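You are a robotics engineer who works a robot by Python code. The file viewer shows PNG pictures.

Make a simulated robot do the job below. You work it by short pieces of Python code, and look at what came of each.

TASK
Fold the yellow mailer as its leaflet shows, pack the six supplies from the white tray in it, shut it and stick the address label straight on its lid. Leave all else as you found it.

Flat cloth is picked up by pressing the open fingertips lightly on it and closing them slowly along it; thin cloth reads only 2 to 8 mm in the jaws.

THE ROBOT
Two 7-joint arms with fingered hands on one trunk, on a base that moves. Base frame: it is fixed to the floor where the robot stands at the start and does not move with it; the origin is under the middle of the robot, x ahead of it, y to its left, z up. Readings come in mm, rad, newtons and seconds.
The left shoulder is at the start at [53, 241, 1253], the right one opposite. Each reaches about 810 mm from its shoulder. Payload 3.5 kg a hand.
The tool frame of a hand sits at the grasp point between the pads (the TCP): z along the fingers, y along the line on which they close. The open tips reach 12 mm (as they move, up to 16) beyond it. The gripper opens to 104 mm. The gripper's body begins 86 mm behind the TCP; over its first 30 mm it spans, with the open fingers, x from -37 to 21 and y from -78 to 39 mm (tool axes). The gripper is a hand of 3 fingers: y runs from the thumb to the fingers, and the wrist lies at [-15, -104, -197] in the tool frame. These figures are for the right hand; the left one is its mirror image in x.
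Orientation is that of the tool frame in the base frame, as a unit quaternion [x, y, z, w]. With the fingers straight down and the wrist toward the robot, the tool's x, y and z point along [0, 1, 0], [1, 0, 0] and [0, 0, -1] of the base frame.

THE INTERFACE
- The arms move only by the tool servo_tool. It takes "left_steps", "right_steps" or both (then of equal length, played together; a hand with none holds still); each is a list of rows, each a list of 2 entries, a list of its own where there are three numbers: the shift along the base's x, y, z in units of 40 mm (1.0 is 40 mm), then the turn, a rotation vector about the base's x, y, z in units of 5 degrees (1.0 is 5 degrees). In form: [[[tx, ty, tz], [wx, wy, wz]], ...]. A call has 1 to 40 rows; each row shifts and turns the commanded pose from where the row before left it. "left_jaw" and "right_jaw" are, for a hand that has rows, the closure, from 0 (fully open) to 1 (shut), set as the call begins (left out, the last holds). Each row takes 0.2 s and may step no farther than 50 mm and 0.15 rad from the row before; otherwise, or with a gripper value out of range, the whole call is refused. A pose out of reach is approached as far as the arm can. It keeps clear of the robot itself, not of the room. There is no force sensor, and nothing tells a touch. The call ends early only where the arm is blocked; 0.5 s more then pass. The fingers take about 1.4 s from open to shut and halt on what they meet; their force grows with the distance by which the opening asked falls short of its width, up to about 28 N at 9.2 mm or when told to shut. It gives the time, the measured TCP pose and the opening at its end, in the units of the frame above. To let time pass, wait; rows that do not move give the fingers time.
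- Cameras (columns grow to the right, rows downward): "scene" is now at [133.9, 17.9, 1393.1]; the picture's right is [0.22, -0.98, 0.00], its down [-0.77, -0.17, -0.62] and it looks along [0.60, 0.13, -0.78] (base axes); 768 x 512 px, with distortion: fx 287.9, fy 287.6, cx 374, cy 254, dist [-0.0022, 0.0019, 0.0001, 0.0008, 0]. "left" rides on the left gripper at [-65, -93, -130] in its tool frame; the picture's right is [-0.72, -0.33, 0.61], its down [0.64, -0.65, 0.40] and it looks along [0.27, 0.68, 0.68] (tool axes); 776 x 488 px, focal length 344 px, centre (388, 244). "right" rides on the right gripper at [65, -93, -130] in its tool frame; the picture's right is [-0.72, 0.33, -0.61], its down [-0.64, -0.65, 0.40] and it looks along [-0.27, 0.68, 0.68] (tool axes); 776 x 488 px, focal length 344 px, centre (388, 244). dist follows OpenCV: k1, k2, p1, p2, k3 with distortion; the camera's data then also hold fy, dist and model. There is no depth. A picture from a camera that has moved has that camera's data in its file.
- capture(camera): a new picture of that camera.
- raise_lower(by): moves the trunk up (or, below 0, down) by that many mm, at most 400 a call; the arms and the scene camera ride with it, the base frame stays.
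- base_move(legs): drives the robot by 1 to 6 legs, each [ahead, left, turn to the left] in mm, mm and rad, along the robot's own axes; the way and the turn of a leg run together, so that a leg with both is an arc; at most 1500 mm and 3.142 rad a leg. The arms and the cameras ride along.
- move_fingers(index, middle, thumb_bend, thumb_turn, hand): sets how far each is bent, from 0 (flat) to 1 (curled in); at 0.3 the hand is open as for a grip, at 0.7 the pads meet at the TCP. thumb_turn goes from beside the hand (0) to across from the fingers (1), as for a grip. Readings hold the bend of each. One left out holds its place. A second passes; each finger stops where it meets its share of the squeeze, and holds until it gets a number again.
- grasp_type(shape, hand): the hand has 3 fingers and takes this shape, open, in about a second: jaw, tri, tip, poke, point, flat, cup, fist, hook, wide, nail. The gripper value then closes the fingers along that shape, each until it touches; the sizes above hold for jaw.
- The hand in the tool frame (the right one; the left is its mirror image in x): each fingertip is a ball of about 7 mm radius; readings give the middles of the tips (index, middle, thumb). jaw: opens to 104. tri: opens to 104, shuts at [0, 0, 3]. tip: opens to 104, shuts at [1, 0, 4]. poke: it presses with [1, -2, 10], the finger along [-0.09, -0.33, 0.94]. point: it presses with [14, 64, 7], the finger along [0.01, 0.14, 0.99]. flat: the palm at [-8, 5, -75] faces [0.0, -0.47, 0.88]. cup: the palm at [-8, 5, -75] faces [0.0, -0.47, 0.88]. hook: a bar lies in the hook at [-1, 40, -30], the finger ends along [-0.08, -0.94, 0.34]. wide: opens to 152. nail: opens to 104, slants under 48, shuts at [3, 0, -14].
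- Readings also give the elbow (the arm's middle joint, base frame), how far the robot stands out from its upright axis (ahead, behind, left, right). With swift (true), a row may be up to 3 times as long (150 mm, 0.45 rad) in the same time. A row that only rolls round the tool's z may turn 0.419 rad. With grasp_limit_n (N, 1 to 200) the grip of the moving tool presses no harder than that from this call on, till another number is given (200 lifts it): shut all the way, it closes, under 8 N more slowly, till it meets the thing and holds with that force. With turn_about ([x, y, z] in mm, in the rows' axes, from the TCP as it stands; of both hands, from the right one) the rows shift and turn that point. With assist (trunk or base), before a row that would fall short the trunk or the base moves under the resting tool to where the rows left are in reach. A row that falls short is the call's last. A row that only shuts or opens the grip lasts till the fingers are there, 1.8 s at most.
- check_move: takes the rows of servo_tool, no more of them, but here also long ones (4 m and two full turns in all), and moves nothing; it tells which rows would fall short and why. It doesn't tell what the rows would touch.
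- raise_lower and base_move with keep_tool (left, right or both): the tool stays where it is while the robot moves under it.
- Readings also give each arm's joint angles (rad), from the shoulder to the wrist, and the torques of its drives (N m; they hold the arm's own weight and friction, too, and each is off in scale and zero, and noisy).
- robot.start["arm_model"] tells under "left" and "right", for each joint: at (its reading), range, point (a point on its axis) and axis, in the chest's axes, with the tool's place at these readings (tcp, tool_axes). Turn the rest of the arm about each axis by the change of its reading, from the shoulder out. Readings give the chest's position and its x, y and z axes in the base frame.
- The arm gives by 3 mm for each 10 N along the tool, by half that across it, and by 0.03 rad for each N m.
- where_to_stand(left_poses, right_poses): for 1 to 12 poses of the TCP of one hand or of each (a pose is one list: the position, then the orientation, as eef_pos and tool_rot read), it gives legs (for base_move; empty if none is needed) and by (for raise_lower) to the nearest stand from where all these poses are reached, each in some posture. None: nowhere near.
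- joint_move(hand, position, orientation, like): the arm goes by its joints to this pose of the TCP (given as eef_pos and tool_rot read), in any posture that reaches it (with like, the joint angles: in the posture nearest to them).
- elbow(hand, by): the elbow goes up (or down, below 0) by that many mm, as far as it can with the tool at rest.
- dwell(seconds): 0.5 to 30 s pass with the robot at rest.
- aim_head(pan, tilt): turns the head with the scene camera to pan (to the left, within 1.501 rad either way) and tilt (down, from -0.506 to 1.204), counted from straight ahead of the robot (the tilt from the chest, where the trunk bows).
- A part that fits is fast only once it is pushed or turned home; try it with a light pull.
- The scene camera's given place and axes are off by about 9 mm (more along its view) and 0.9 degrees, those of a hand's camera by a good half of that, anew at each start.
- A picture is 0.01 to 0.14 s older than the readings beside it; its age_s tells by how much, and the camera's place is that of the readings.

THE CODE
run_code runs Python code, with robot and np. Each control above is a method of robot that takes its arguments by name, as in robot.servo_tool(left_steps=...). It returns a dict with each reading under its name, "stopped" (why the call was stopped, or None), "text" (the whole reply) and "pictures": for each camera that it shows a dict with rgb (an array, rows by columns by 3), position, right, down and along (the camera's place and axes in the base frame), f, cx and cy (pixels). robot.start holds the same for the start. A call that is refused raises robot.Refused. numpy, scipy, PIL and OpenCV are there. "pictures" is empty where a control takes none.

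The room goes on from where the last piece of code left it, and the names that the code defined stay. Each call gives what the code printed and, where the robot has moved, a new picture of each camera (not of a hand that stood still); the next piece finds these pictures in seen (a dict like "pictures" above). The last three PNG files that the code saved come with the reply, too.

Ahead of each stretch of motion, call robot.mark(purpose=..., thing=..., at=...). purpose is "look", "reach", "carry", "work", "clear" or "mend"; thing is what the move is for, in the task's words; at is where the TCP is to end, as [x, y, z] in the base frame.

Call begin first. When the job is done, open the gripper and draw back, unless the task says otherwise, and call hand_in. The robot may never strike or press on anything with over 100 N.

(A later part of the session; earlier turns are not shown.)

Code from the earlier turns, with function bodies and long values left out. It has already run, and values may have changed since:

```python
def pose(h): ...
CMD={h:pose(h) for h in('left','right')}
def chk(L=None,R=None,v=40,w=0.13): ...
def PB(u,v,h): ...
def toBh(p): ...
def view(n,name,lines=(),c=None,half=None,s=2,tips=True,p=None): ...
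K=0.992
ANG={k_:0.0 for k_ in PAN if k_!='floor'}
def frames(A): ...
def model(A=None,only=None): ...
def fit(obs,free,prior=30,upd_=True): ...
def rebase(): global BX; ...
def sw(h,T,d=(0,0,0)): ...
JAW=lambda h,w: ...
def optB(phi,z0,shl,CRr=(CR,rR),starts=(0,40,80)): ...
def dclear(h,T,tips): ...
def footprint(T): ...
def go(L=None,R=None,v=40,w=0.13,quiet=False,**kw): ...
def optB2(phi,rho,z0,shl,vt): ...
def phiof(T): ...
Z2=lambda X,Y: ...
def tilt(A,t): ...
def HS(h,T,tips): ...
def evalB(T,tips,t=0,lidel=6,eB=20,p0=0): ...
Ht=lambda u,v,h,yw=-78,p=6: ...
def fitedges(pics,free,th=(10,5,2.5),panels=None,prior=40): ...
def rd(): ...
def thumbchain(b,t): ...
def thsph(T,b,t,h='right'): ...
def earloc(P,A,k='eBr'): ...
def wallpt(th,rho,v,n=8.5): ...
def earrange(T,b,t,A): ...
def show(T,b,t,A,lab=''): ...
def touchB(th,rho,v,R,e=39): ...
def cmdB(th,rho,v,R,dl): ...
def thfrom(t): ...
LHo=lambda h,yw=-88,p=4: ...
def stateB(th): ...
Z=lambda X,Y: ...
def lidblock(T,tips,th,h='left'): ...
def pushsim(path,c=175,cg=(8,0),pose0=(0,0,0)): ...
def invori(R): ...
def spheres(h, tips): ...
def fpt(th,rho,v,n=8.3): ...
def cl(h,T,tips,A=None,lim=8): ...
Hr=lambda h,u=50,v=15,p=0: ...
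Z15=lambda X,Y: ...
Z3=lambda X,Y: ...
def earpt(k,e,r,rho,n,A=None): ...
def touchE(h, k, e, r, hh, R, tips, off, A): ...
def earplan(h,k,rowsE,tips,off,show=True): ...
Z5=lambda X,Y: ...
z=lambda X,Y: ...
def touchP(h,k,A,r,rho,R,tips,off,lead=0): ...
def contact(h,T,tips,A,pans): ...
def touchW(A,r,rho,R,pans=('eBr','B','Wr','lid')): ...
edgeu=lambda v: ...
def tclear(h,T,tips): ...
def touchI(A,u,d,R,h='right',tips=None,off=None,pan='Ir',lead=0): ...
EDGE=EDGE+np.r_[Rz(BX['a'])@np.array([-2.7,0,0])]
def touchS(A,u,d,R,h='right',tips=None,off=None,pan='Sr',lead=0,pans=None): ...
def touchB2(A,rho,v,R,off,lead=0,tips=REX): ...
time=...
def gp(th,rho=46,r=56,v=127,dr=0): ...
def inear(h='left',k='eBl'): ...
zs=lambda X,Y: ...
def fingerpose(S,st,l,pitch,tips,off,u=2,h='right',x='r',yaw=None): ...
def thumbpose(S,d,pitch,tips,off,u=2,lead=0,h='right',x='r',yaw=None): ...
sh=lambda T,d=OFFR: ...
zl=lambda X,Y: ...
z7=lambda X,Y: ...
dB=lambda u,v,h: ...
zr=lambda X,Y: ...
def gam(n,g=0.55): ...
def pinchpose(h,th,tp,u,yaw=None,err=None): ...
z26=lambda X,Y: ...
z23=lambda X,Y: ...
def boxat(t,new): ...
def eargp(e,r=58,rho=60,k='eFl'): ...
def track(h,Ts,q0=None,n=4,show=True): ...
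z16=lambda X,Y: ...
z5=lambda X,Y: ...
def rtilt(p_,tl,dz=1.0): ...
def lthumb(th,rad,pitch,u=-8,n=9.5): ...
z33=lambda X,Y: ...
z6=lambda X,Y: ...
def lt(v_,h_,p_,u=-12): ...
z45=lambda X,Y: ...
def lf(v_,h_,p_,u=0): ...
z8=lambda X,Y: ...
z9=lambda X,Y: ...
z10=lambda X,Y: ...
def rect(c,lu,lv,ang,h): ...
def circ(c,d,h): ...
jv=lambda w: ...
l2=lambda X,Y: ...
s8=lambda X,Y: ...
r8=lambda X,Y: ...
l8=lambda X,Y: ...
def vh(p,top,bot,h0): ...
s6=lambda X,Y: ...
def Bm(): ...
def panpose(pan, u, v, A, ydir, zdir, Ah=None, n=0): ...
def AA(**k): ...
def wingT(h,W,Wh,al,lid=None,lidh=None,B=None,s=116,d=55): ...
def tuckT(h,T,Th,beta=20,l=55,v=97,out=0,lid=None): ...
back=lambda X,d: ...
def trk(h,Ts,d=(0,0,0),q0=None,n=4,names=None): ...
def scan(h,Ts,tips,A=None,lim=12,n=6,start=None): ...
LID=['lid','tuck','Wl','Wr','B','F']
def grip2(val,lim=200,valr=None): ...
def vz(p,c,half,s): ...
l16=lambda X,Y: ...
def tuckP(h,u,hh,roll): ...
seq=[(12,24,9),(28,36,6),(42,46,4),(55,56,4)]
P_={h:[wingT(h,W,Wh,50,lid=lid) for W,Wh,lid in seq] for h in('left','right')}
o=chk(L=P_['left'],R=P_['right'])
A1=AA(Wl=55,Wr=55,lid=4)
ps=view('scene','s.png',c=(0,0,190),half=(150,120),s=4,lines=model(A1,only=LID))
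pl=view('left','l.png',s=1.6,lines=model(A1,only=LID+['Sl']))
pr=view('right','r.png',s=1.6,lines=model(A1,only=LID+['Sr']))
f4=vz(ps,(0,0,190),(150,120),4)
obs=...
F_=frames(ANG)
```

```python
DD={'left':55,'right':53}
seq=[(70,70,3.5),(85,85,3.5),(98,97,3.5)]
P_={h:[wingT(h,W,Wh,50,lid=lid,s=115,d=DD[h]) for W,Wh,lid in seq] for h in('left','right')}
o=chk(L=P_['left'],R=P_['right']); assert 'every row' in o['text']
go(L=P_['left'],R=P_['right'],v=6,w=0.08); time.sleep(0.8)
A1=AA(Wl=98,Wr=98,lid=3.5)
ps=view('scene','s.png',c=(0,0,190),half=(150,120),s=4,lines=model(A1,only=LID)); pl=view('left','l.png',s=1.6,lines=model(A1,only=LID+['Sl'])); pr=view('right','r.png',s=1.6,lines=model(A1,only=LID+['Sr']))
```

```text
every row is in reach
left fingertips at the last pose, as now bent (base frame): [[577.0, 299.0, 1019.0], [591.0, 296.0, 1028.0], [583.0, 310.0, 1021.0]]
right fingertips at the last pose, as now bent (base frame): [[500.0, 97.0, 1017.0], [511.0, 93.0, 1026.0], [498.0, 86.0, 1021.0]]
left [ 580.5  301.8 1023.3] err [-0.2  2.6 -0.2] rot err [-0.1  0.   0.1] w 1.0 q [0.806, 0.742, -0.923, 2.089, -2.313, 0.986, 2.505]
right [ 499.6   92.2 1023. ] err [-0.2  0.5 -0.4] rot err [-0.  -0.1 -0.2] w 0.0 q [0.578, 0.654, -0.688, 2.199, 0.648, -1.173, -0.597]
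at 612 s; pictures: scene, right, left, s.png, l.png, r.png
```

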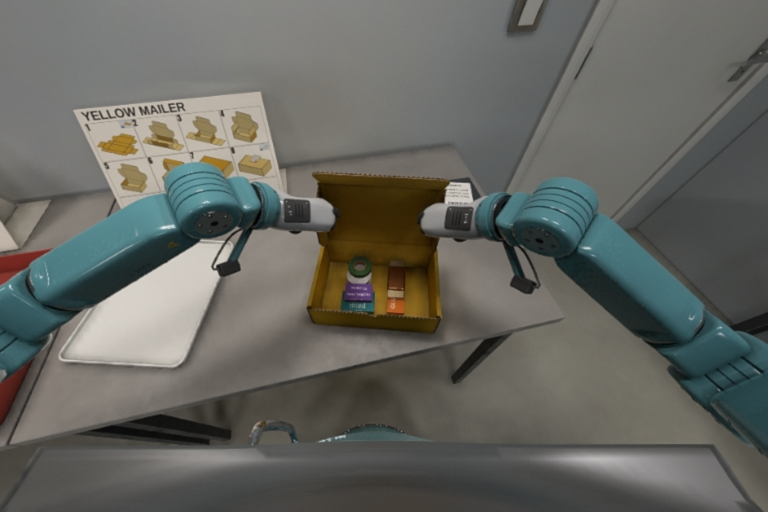

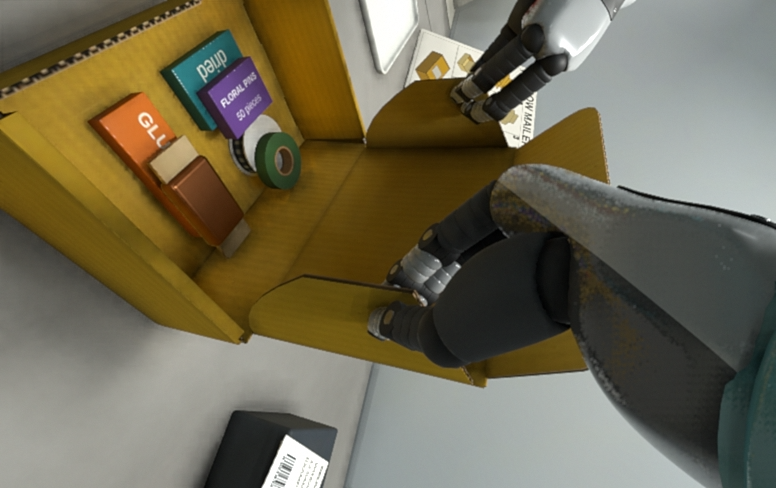

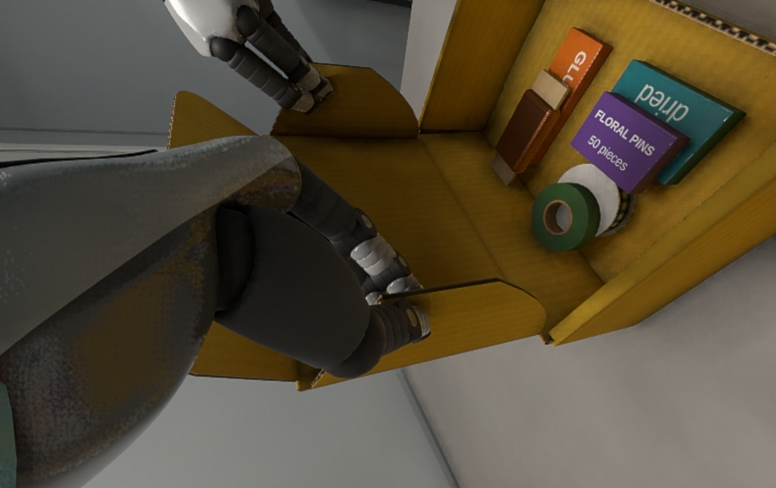

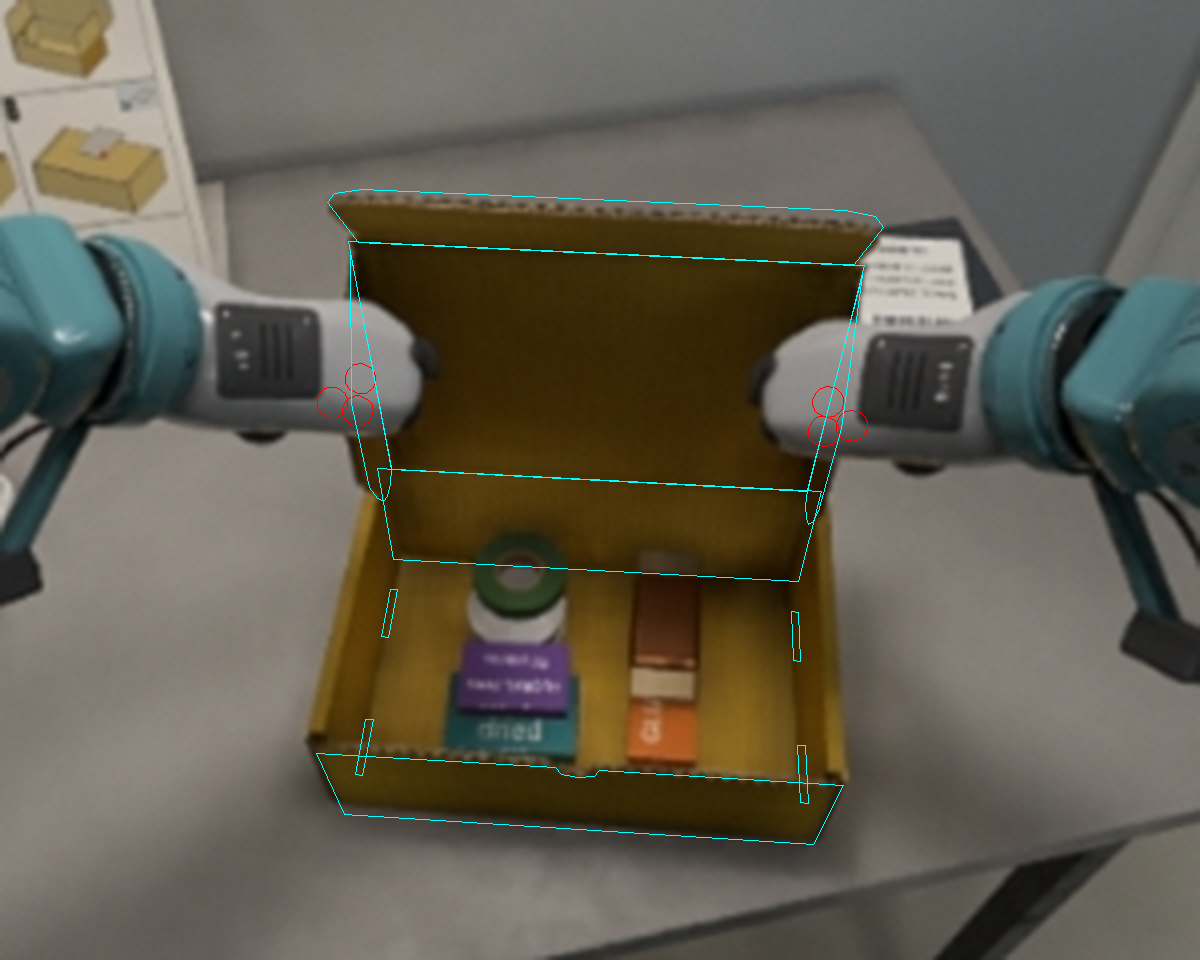

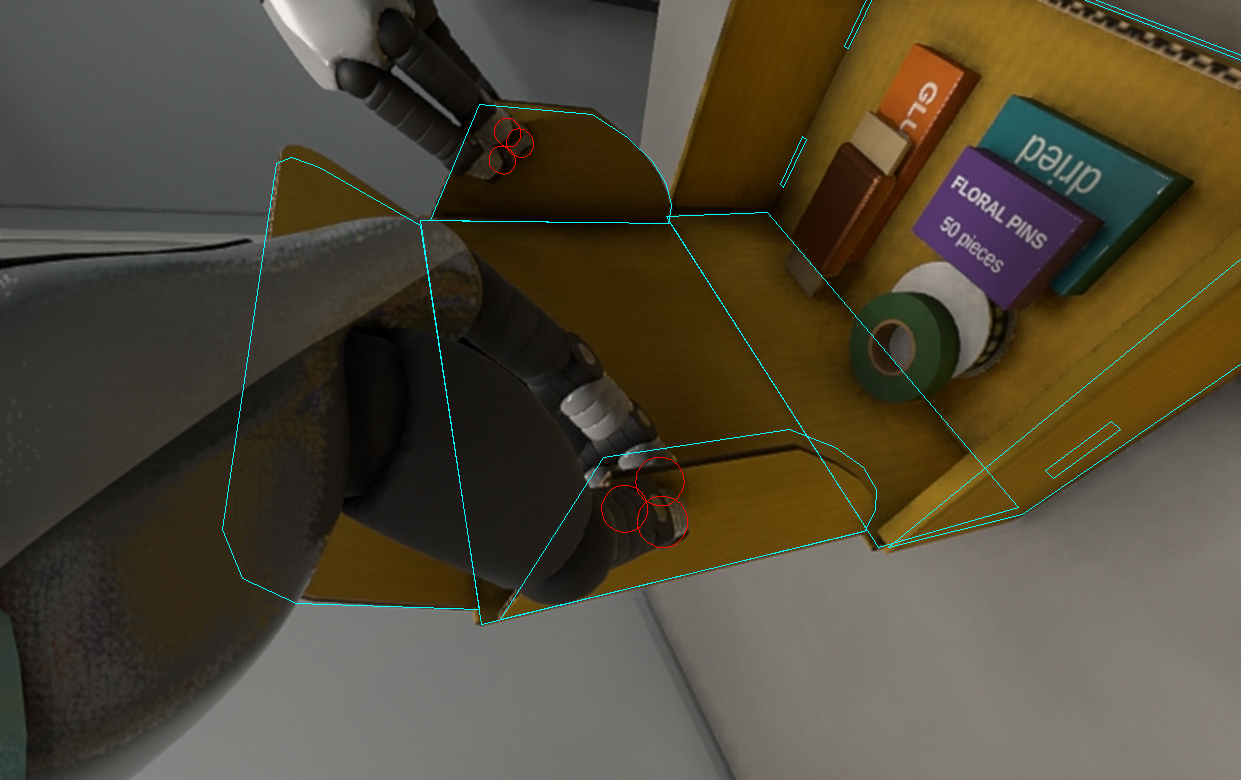

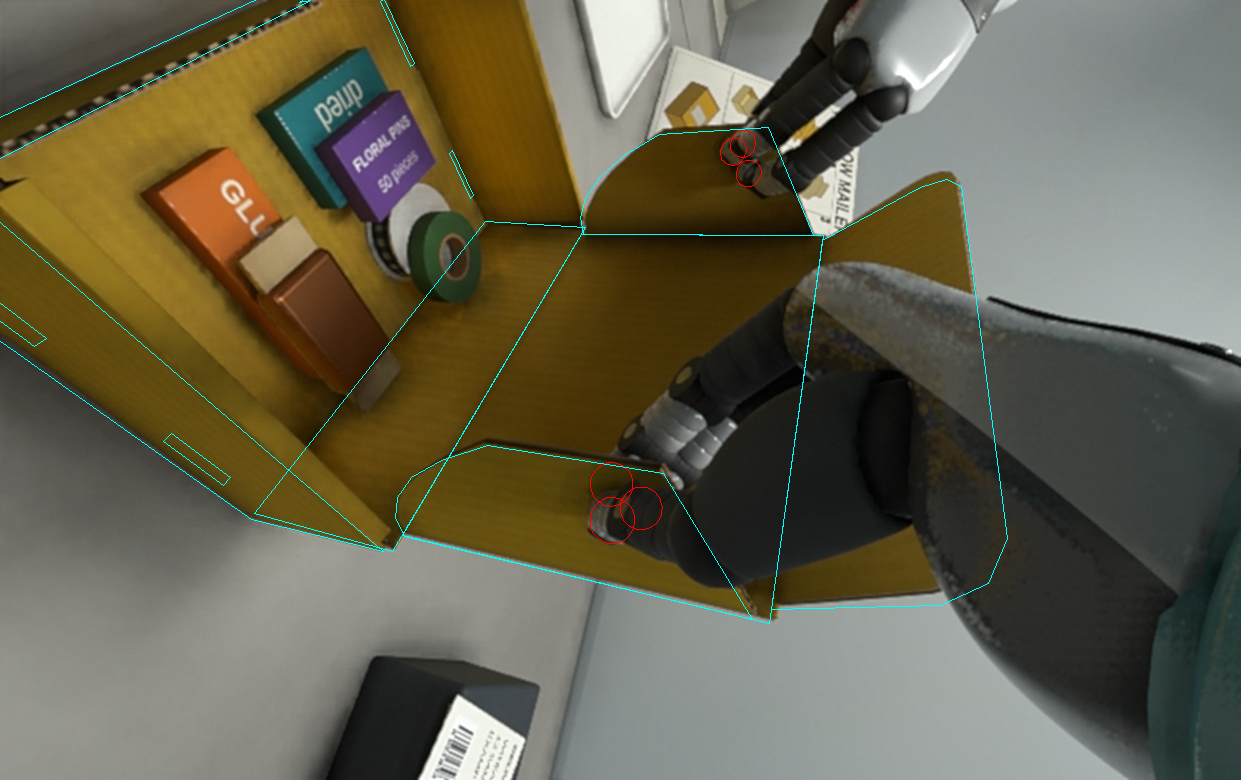

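```python
pl_w,pr_w=pl,pr
WW={'left':102,'right':98}
robot.mark(purpose='work',thing="lid, with its wings going inside",at=[float(x) for x in wingT('left',102,98,50,lid=50,B=87,s=115)[0]])
seq=[(85,5),(86,14),(86.5,24),(87,32)]
P_={h:[wingT(h,WW[h],98,50,lid=lid,B=B,s=115,d=DD[h]) for B,lid in seq] for h in('left','right')}
o=chk(L=P_['left'],R=P_['right']); assert 'every row' in o['text']
go(L=P_['left'],R=P_['right'],v=7,w=0.06); time.sleep(0.8)
A1=AA(Wl=98,Wr=98,lid=32,B=87)
ps=view('scene','s.png',c=(0,0,150),half=(150,120),s=4,lines=model(A1,only=LID)); pl=view('left','l.png',s=1.6,lines=model(A1,only=LID+['Sl'])); pr=view('right','r.png',s=1.6,lines=model(A1,only=LID+['Sr']))
```

```text
every row is in reach
left fingertips at the last pose, as now bent (base frame): [[527.0, 316.0, 975.0], [535.0, 314.0, 989.0], [532.0, 327.0, 979.0]]
right fingertips at the last pose, as now bent (base frame): [[452.0, 118.0, 976.0], [456.0, 115.0, 989.0], [446.0, 107.0, 979.0]]
left [527.5 319.4 980.3] err [-0.4  3.2 -0.5] rot err [-0.   0.1 -0.1] w 1.0 q [-0.108, 0.473, -0.466, 2.234, -2.838, 0.51, 1.894]
right [447.4 113.2 981.2] err [-0.4  0.7 -0.2] rot err [0.3 0.  0.1] w 0.0 q [-0.045, 0.63, -0.682, 2.297, -0.342, -0.595, -0.531]
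at 615 s; pictures: scene, right, left, s.png, l.png, r.png
```

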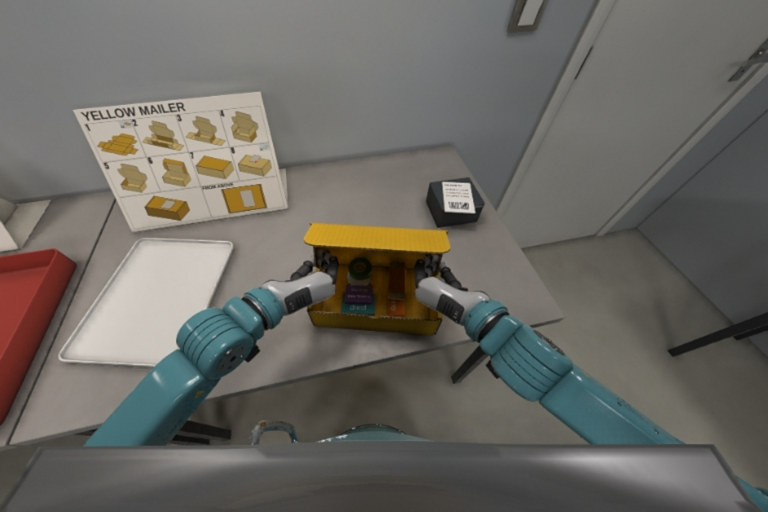

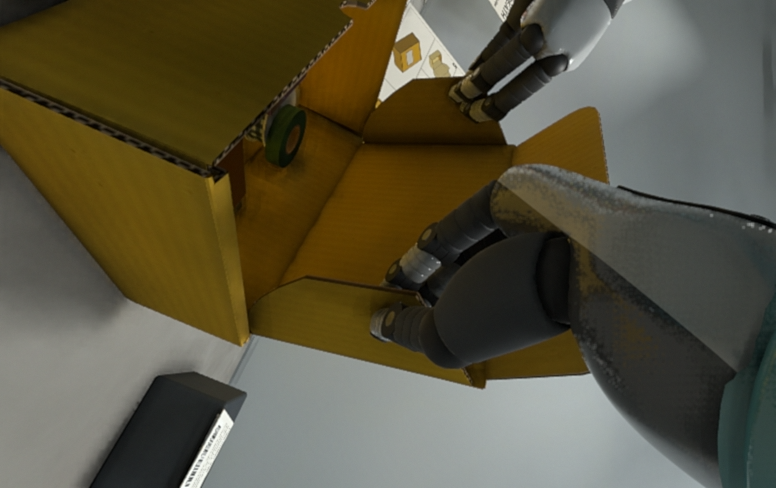

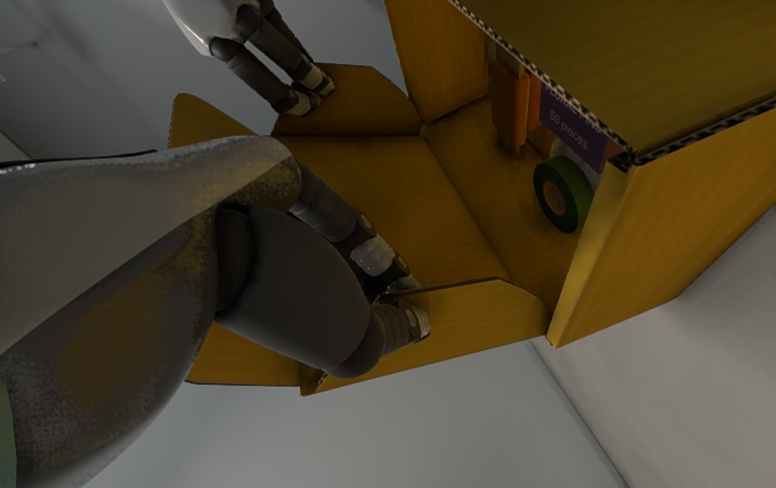

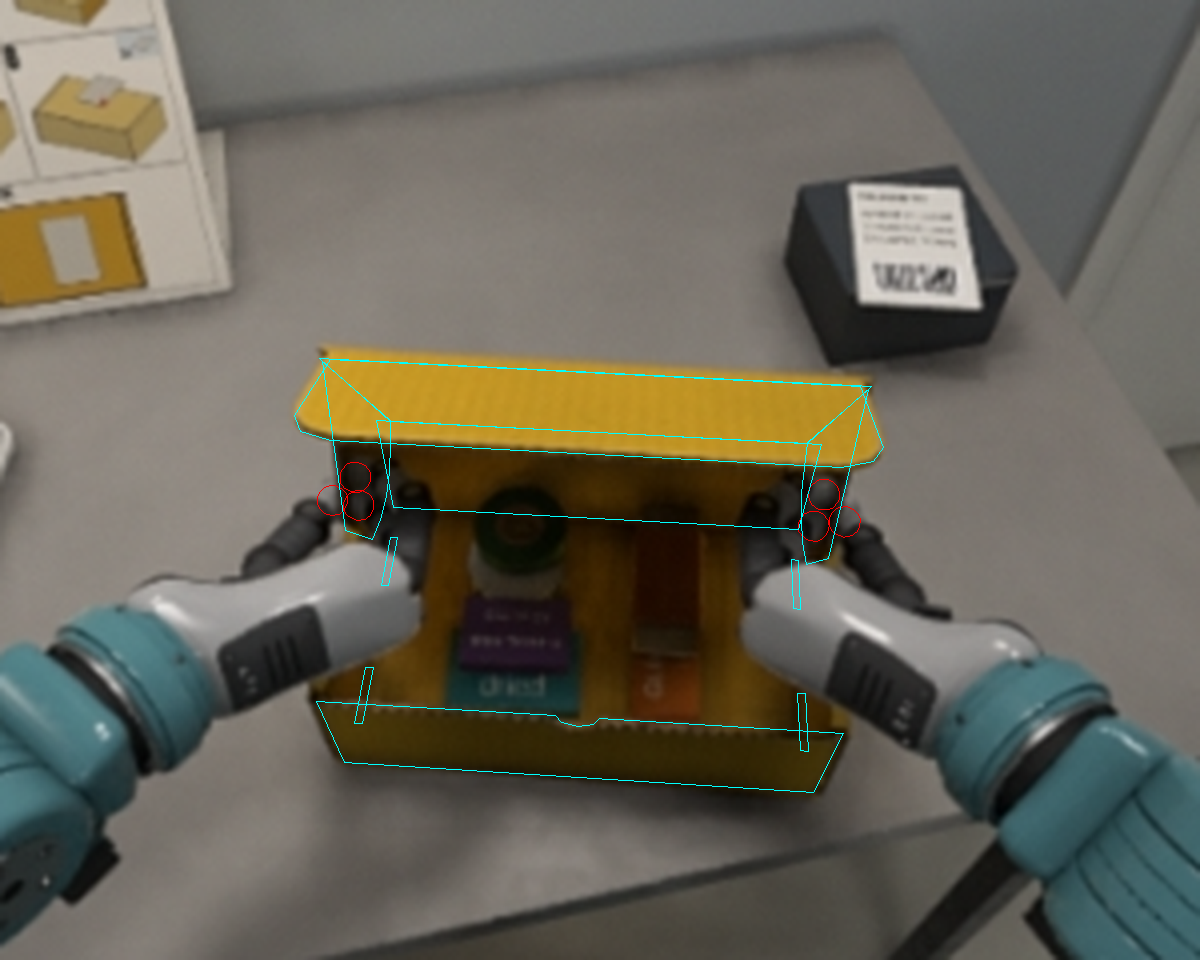

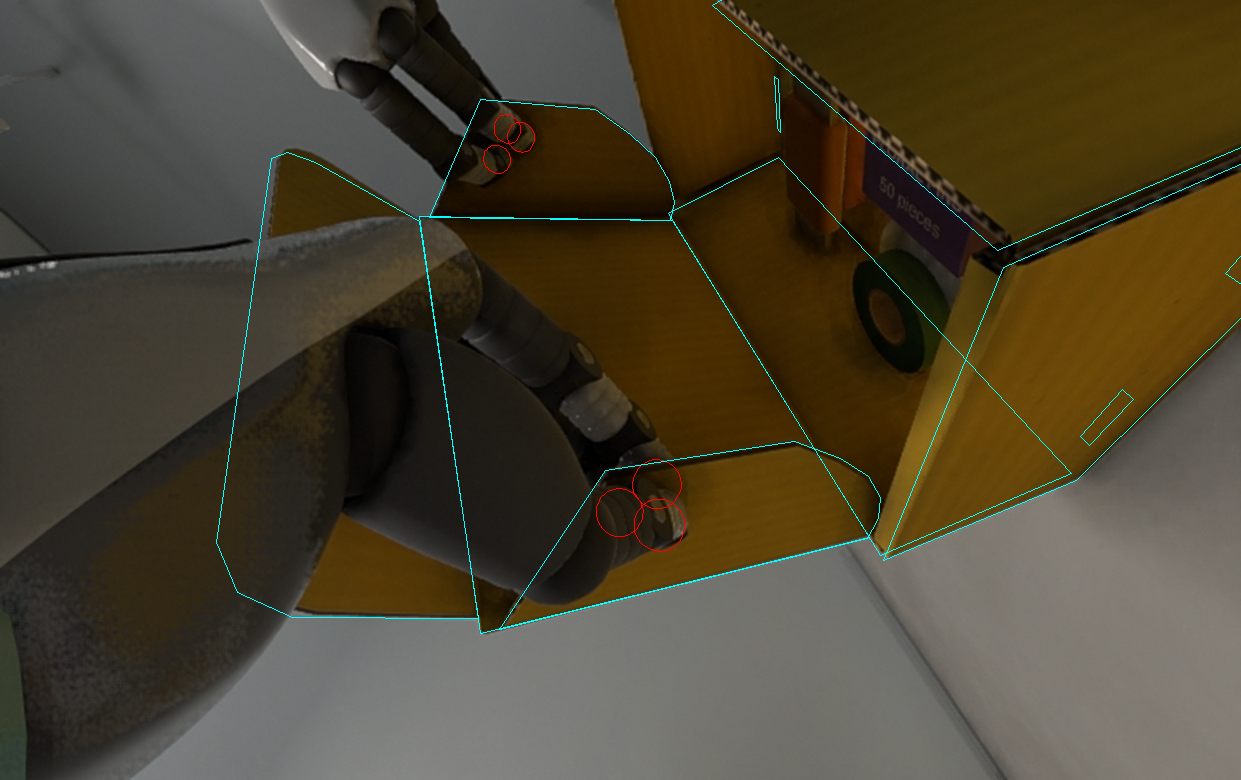

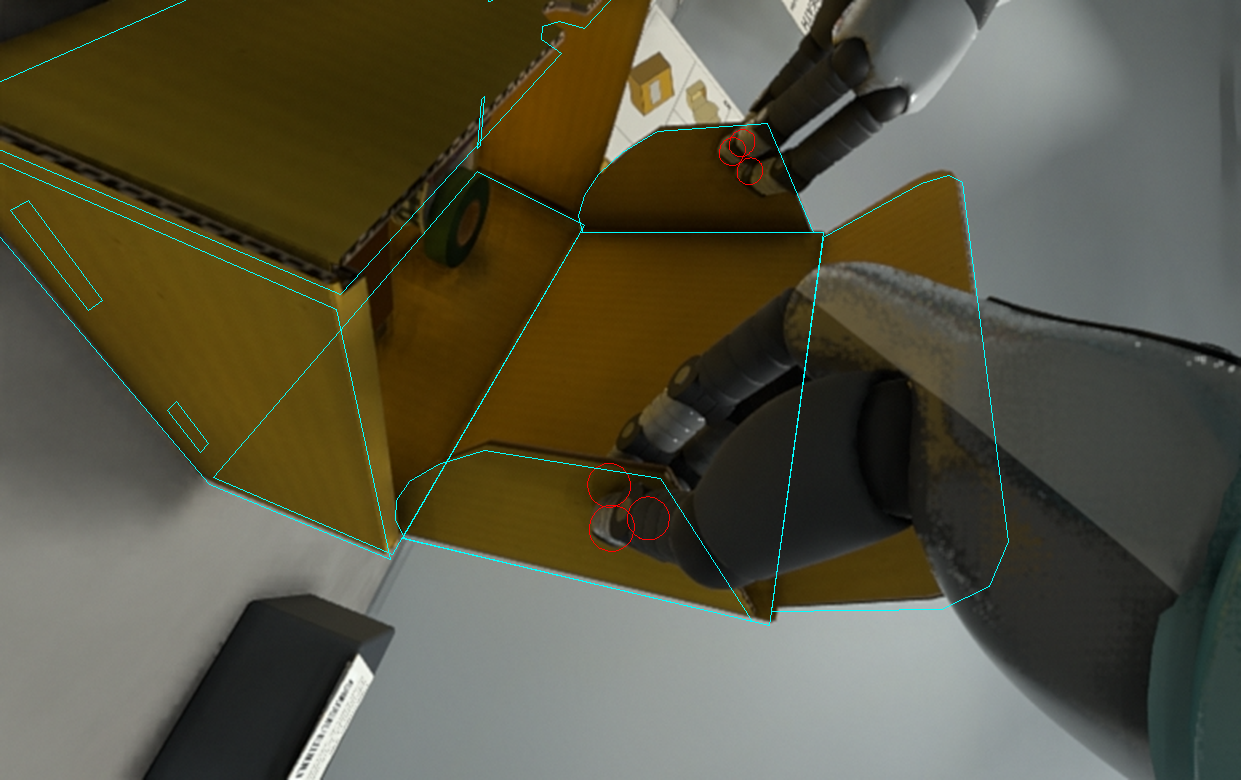

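```python
ps_lab=ps
seq=[(87,39,38),(87,46,43),(87,52,47)]
P_={h:[wingT(h,WW[h]-2,98,50,lid=lid,lidh=lh,B=B,s=115,d=DD[h]) for B,lid,lh in seq] for h in('left','right')}
o=chk(L=P_['left'],R=P_['right']); assert 'every row' in o['text']
for h in P_: print(cl(h,P_[h][-1],JAW(h,2),AA(Wl=98,Wr=98,lid=52,B=87),25),cl(h,P_[h][-1],JAW(h,36),AA(Wl=88,Wr=88,lid=50,B=87),25))
go(L=P_['left'],R=P_['right'],v=7,w=0.06); time.sleep(0.8)
A1=AA(Wl=96,Wr=96,lid=52,B=87)
ps=view('scene','s.png',c=(0,0,150),half=(150,120),s=4,lines=model(A1,only=LID)); pl=view('left','l.png',s=1.6,lines=model(A1,only=LID+['Sl'])); pr=view('right','r.png',s=1.6,lines=model(A1,only=LID+['Sr']))
```

```text
every row is in reach
left fingertips at the last pose, as now bent (base frame): [[511.0, 324.0, 935.0], [514.0, 324.0, 951.0], [515.0, 336.0, 939.0]]
right fingertips at the last pose, as now bent (base frame): [[434.0, 123.0, 935.0], [435.0, 121.0, 953.0], [428.0, 112.0, 940.0]]
{'F': ('idx1', 23.3), 'Sl': ('th2', 22.7), 'stl': ('th2', 22.5), 'Il': ('th2', 22.8), 'Wl': ('th3', -1.8)} {'F': ('idx1', 24.5), 'Sl': ('th3', 22.3), 'stl': ('th3', 22.3), 'Il': ('th3', 24.0), 'Wl': ('th3', 5.3)}
{'F': ('idx1', 24.5), 'Sr': ('th2', 23.8), 'str': ('th2', 23.8), 'Ir': ('th3', 24.3), 'Wr': ('idx3', -2.0)} {'Sr': ('th3', 24.3), 'str': ('th3', 24.3), 'Wr': ('th3', 9.3)}
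left [510.7 326.3 940.2] err [ 0.2  1.1 -0.2] rot err [-0.1  0.   0. ] w 1.2 q [-0.234, 0.469, -0.52, 1.988, -2.793, -0.061, 1.595]
right [429.8 118.4 942.2] err [1.  0.3 0.7] rot err [-0.2  0.1 -0.1] w 0.0 q [-0.403, 0.253, -0.367, 2.039, -0.841, 0.056, -0.545]
at 617 s; pictures: scene, right, left, s.png, l.png, r.png
```

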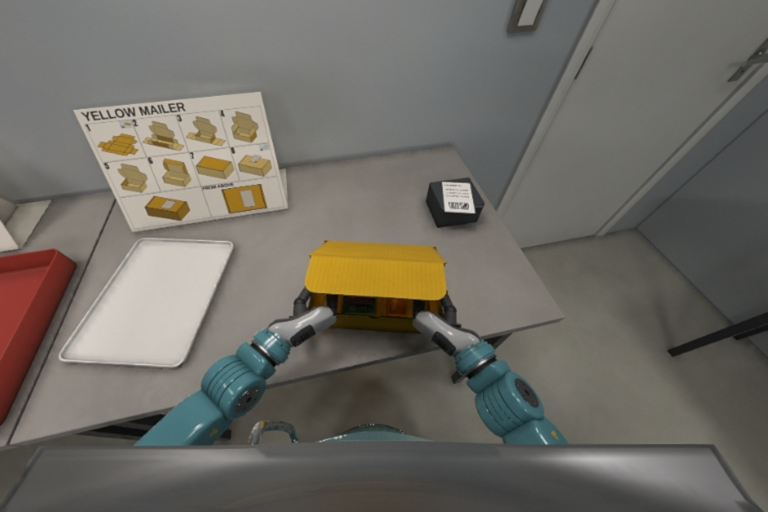

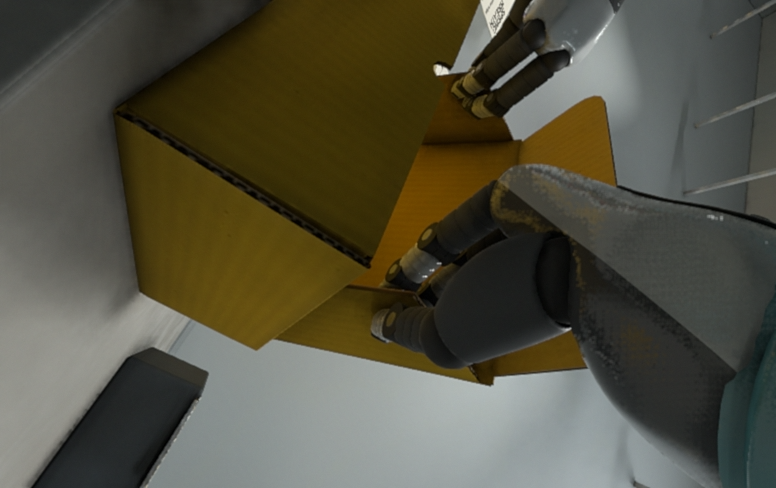

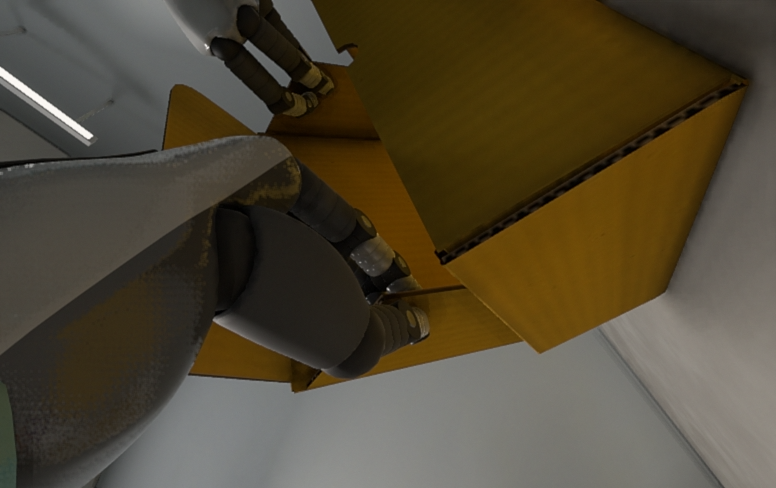

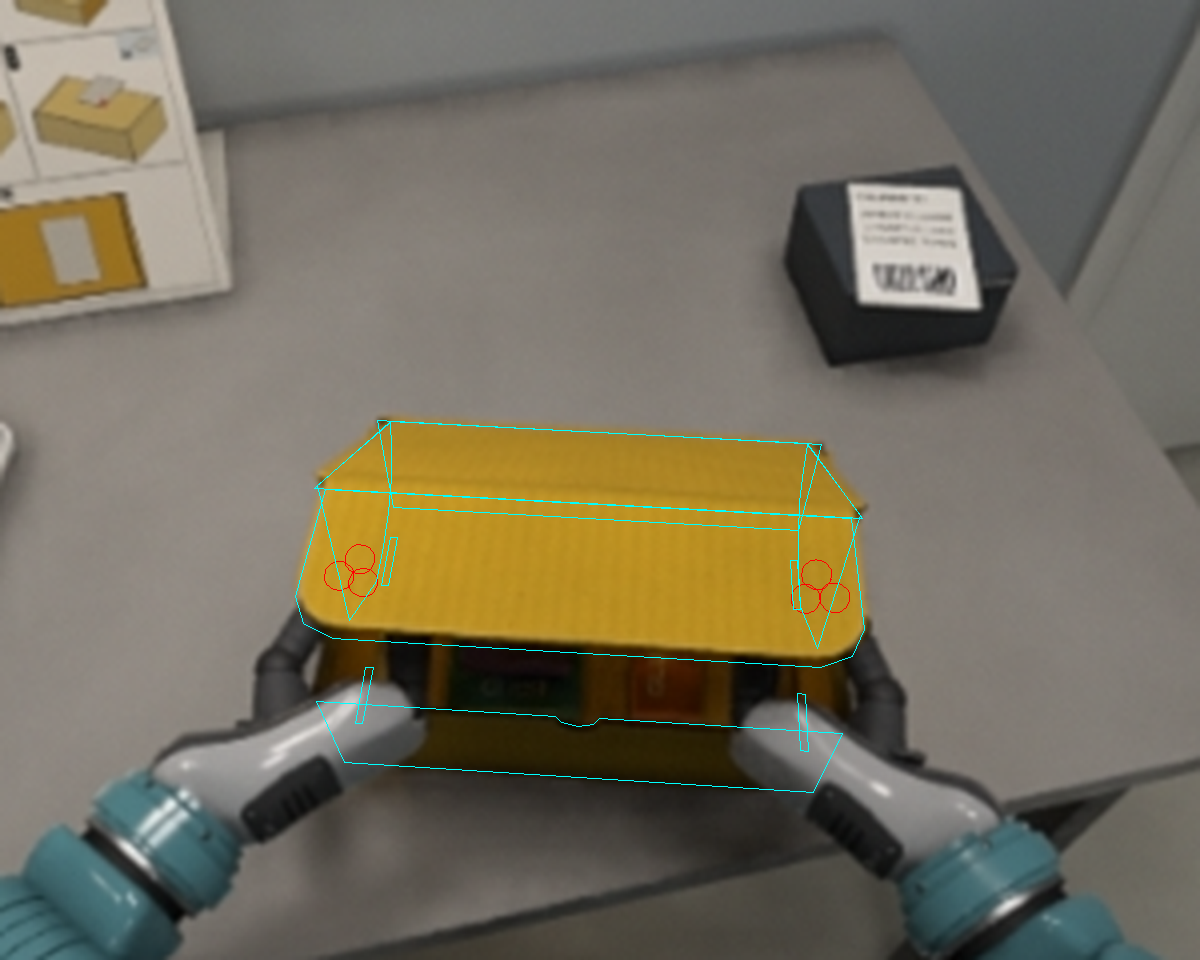

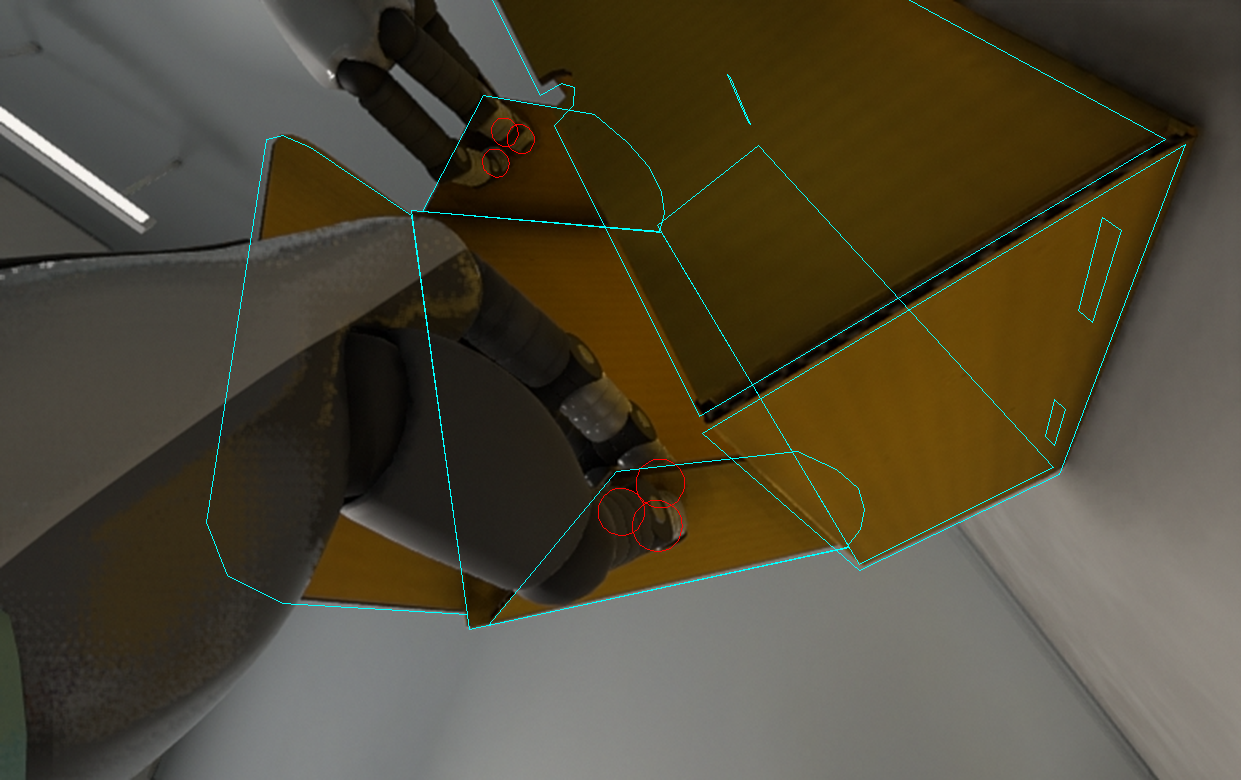

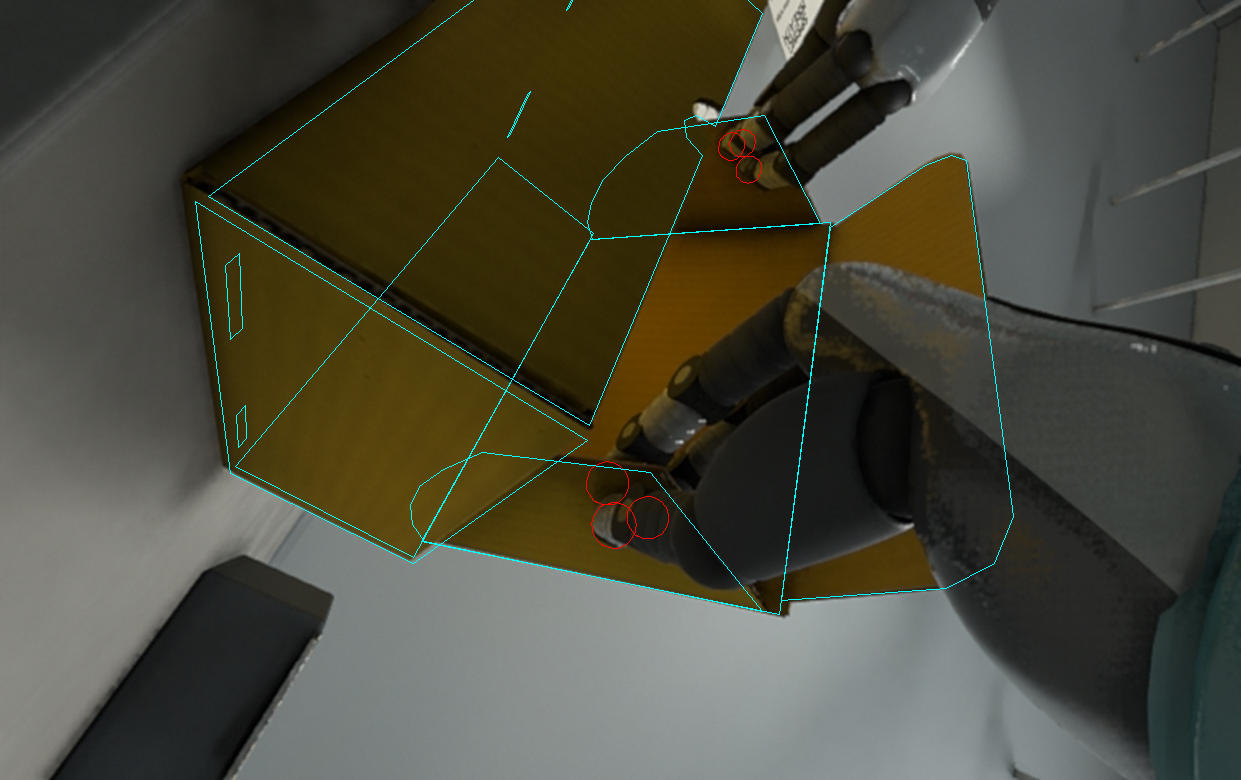

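```python
ANG.update(Wl=88,Wr=88,lid=51,B=87,du=-3.5); rebase(); E=toBh(EDGE)
robot.mark(purpose='clear',thing="lid's two wings",at=[float(x) for x in PB(-115,175,130)])
W_={}
for h,sg in(('left',1),('right',-1)):
    T0=sh(back(CMD[h],45),dB(0,sg*8,0)); T1=(PB(-112,sg*178,135),CMD[h][1]); W_[h]=[T0,T1]
    scan(h,W_[h],JAW(h,34)); print(sw(h,T0),sw(h,T1))
o=chk(L=W_['left'],R=W_['right']); assert 'every row' in o['text']
grip2(jv(34)); time.sleep(0.5)
ps=view('scene','s.png',c=(0,0,150),half=(150,120),s=4,lines=model(only=LID)); pl=view('left','l.png',s=1.6,lines=model(only=LID+['Sl'])); pr=view('right','r.png',s=1.6,lines=model(only=LID+['Sr']))
```

```text
{'o': array([504.29, 209.99,   0.  ]), 'a': -21.78307862662998}
   left 0 [-82. 113. 124.] {'Wl': ('th3', 4.8)}
   left 1 [-112.  178.  135.] {}
(341, array([-286.,  200.,  150.])) (322, array([-316.,  265.,  161.]))
   right 0 [ -81. -117.  125.] {'Wr': ('th3', 8.9)}
   right 1 [-112. -178.  135.] {}
(333, array([-285., -204.,  151.])) (311, array([-316., -265.,  161.]))
every row is in reach
left fingertips at the last pose, as now bent (base frame): [[467.0, 416.0, 951.0], [470.0, 415.0, 967.0], [471.0, 427.0, 956.0]]
right fingertips at the last pose, as now bent (base frame): [[340.0, 91.0, 951.0], [341.0, 88.0, 970.0], [334.0, 80.0, 956.0]]
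33.9 [0.57, 0.57, 0.57, 1.0] 34.7 [0.57, 0.57, 0.57, 1.0] None
at 619 s; pictures: scene, right, left, s.png, l.png, r.png
```

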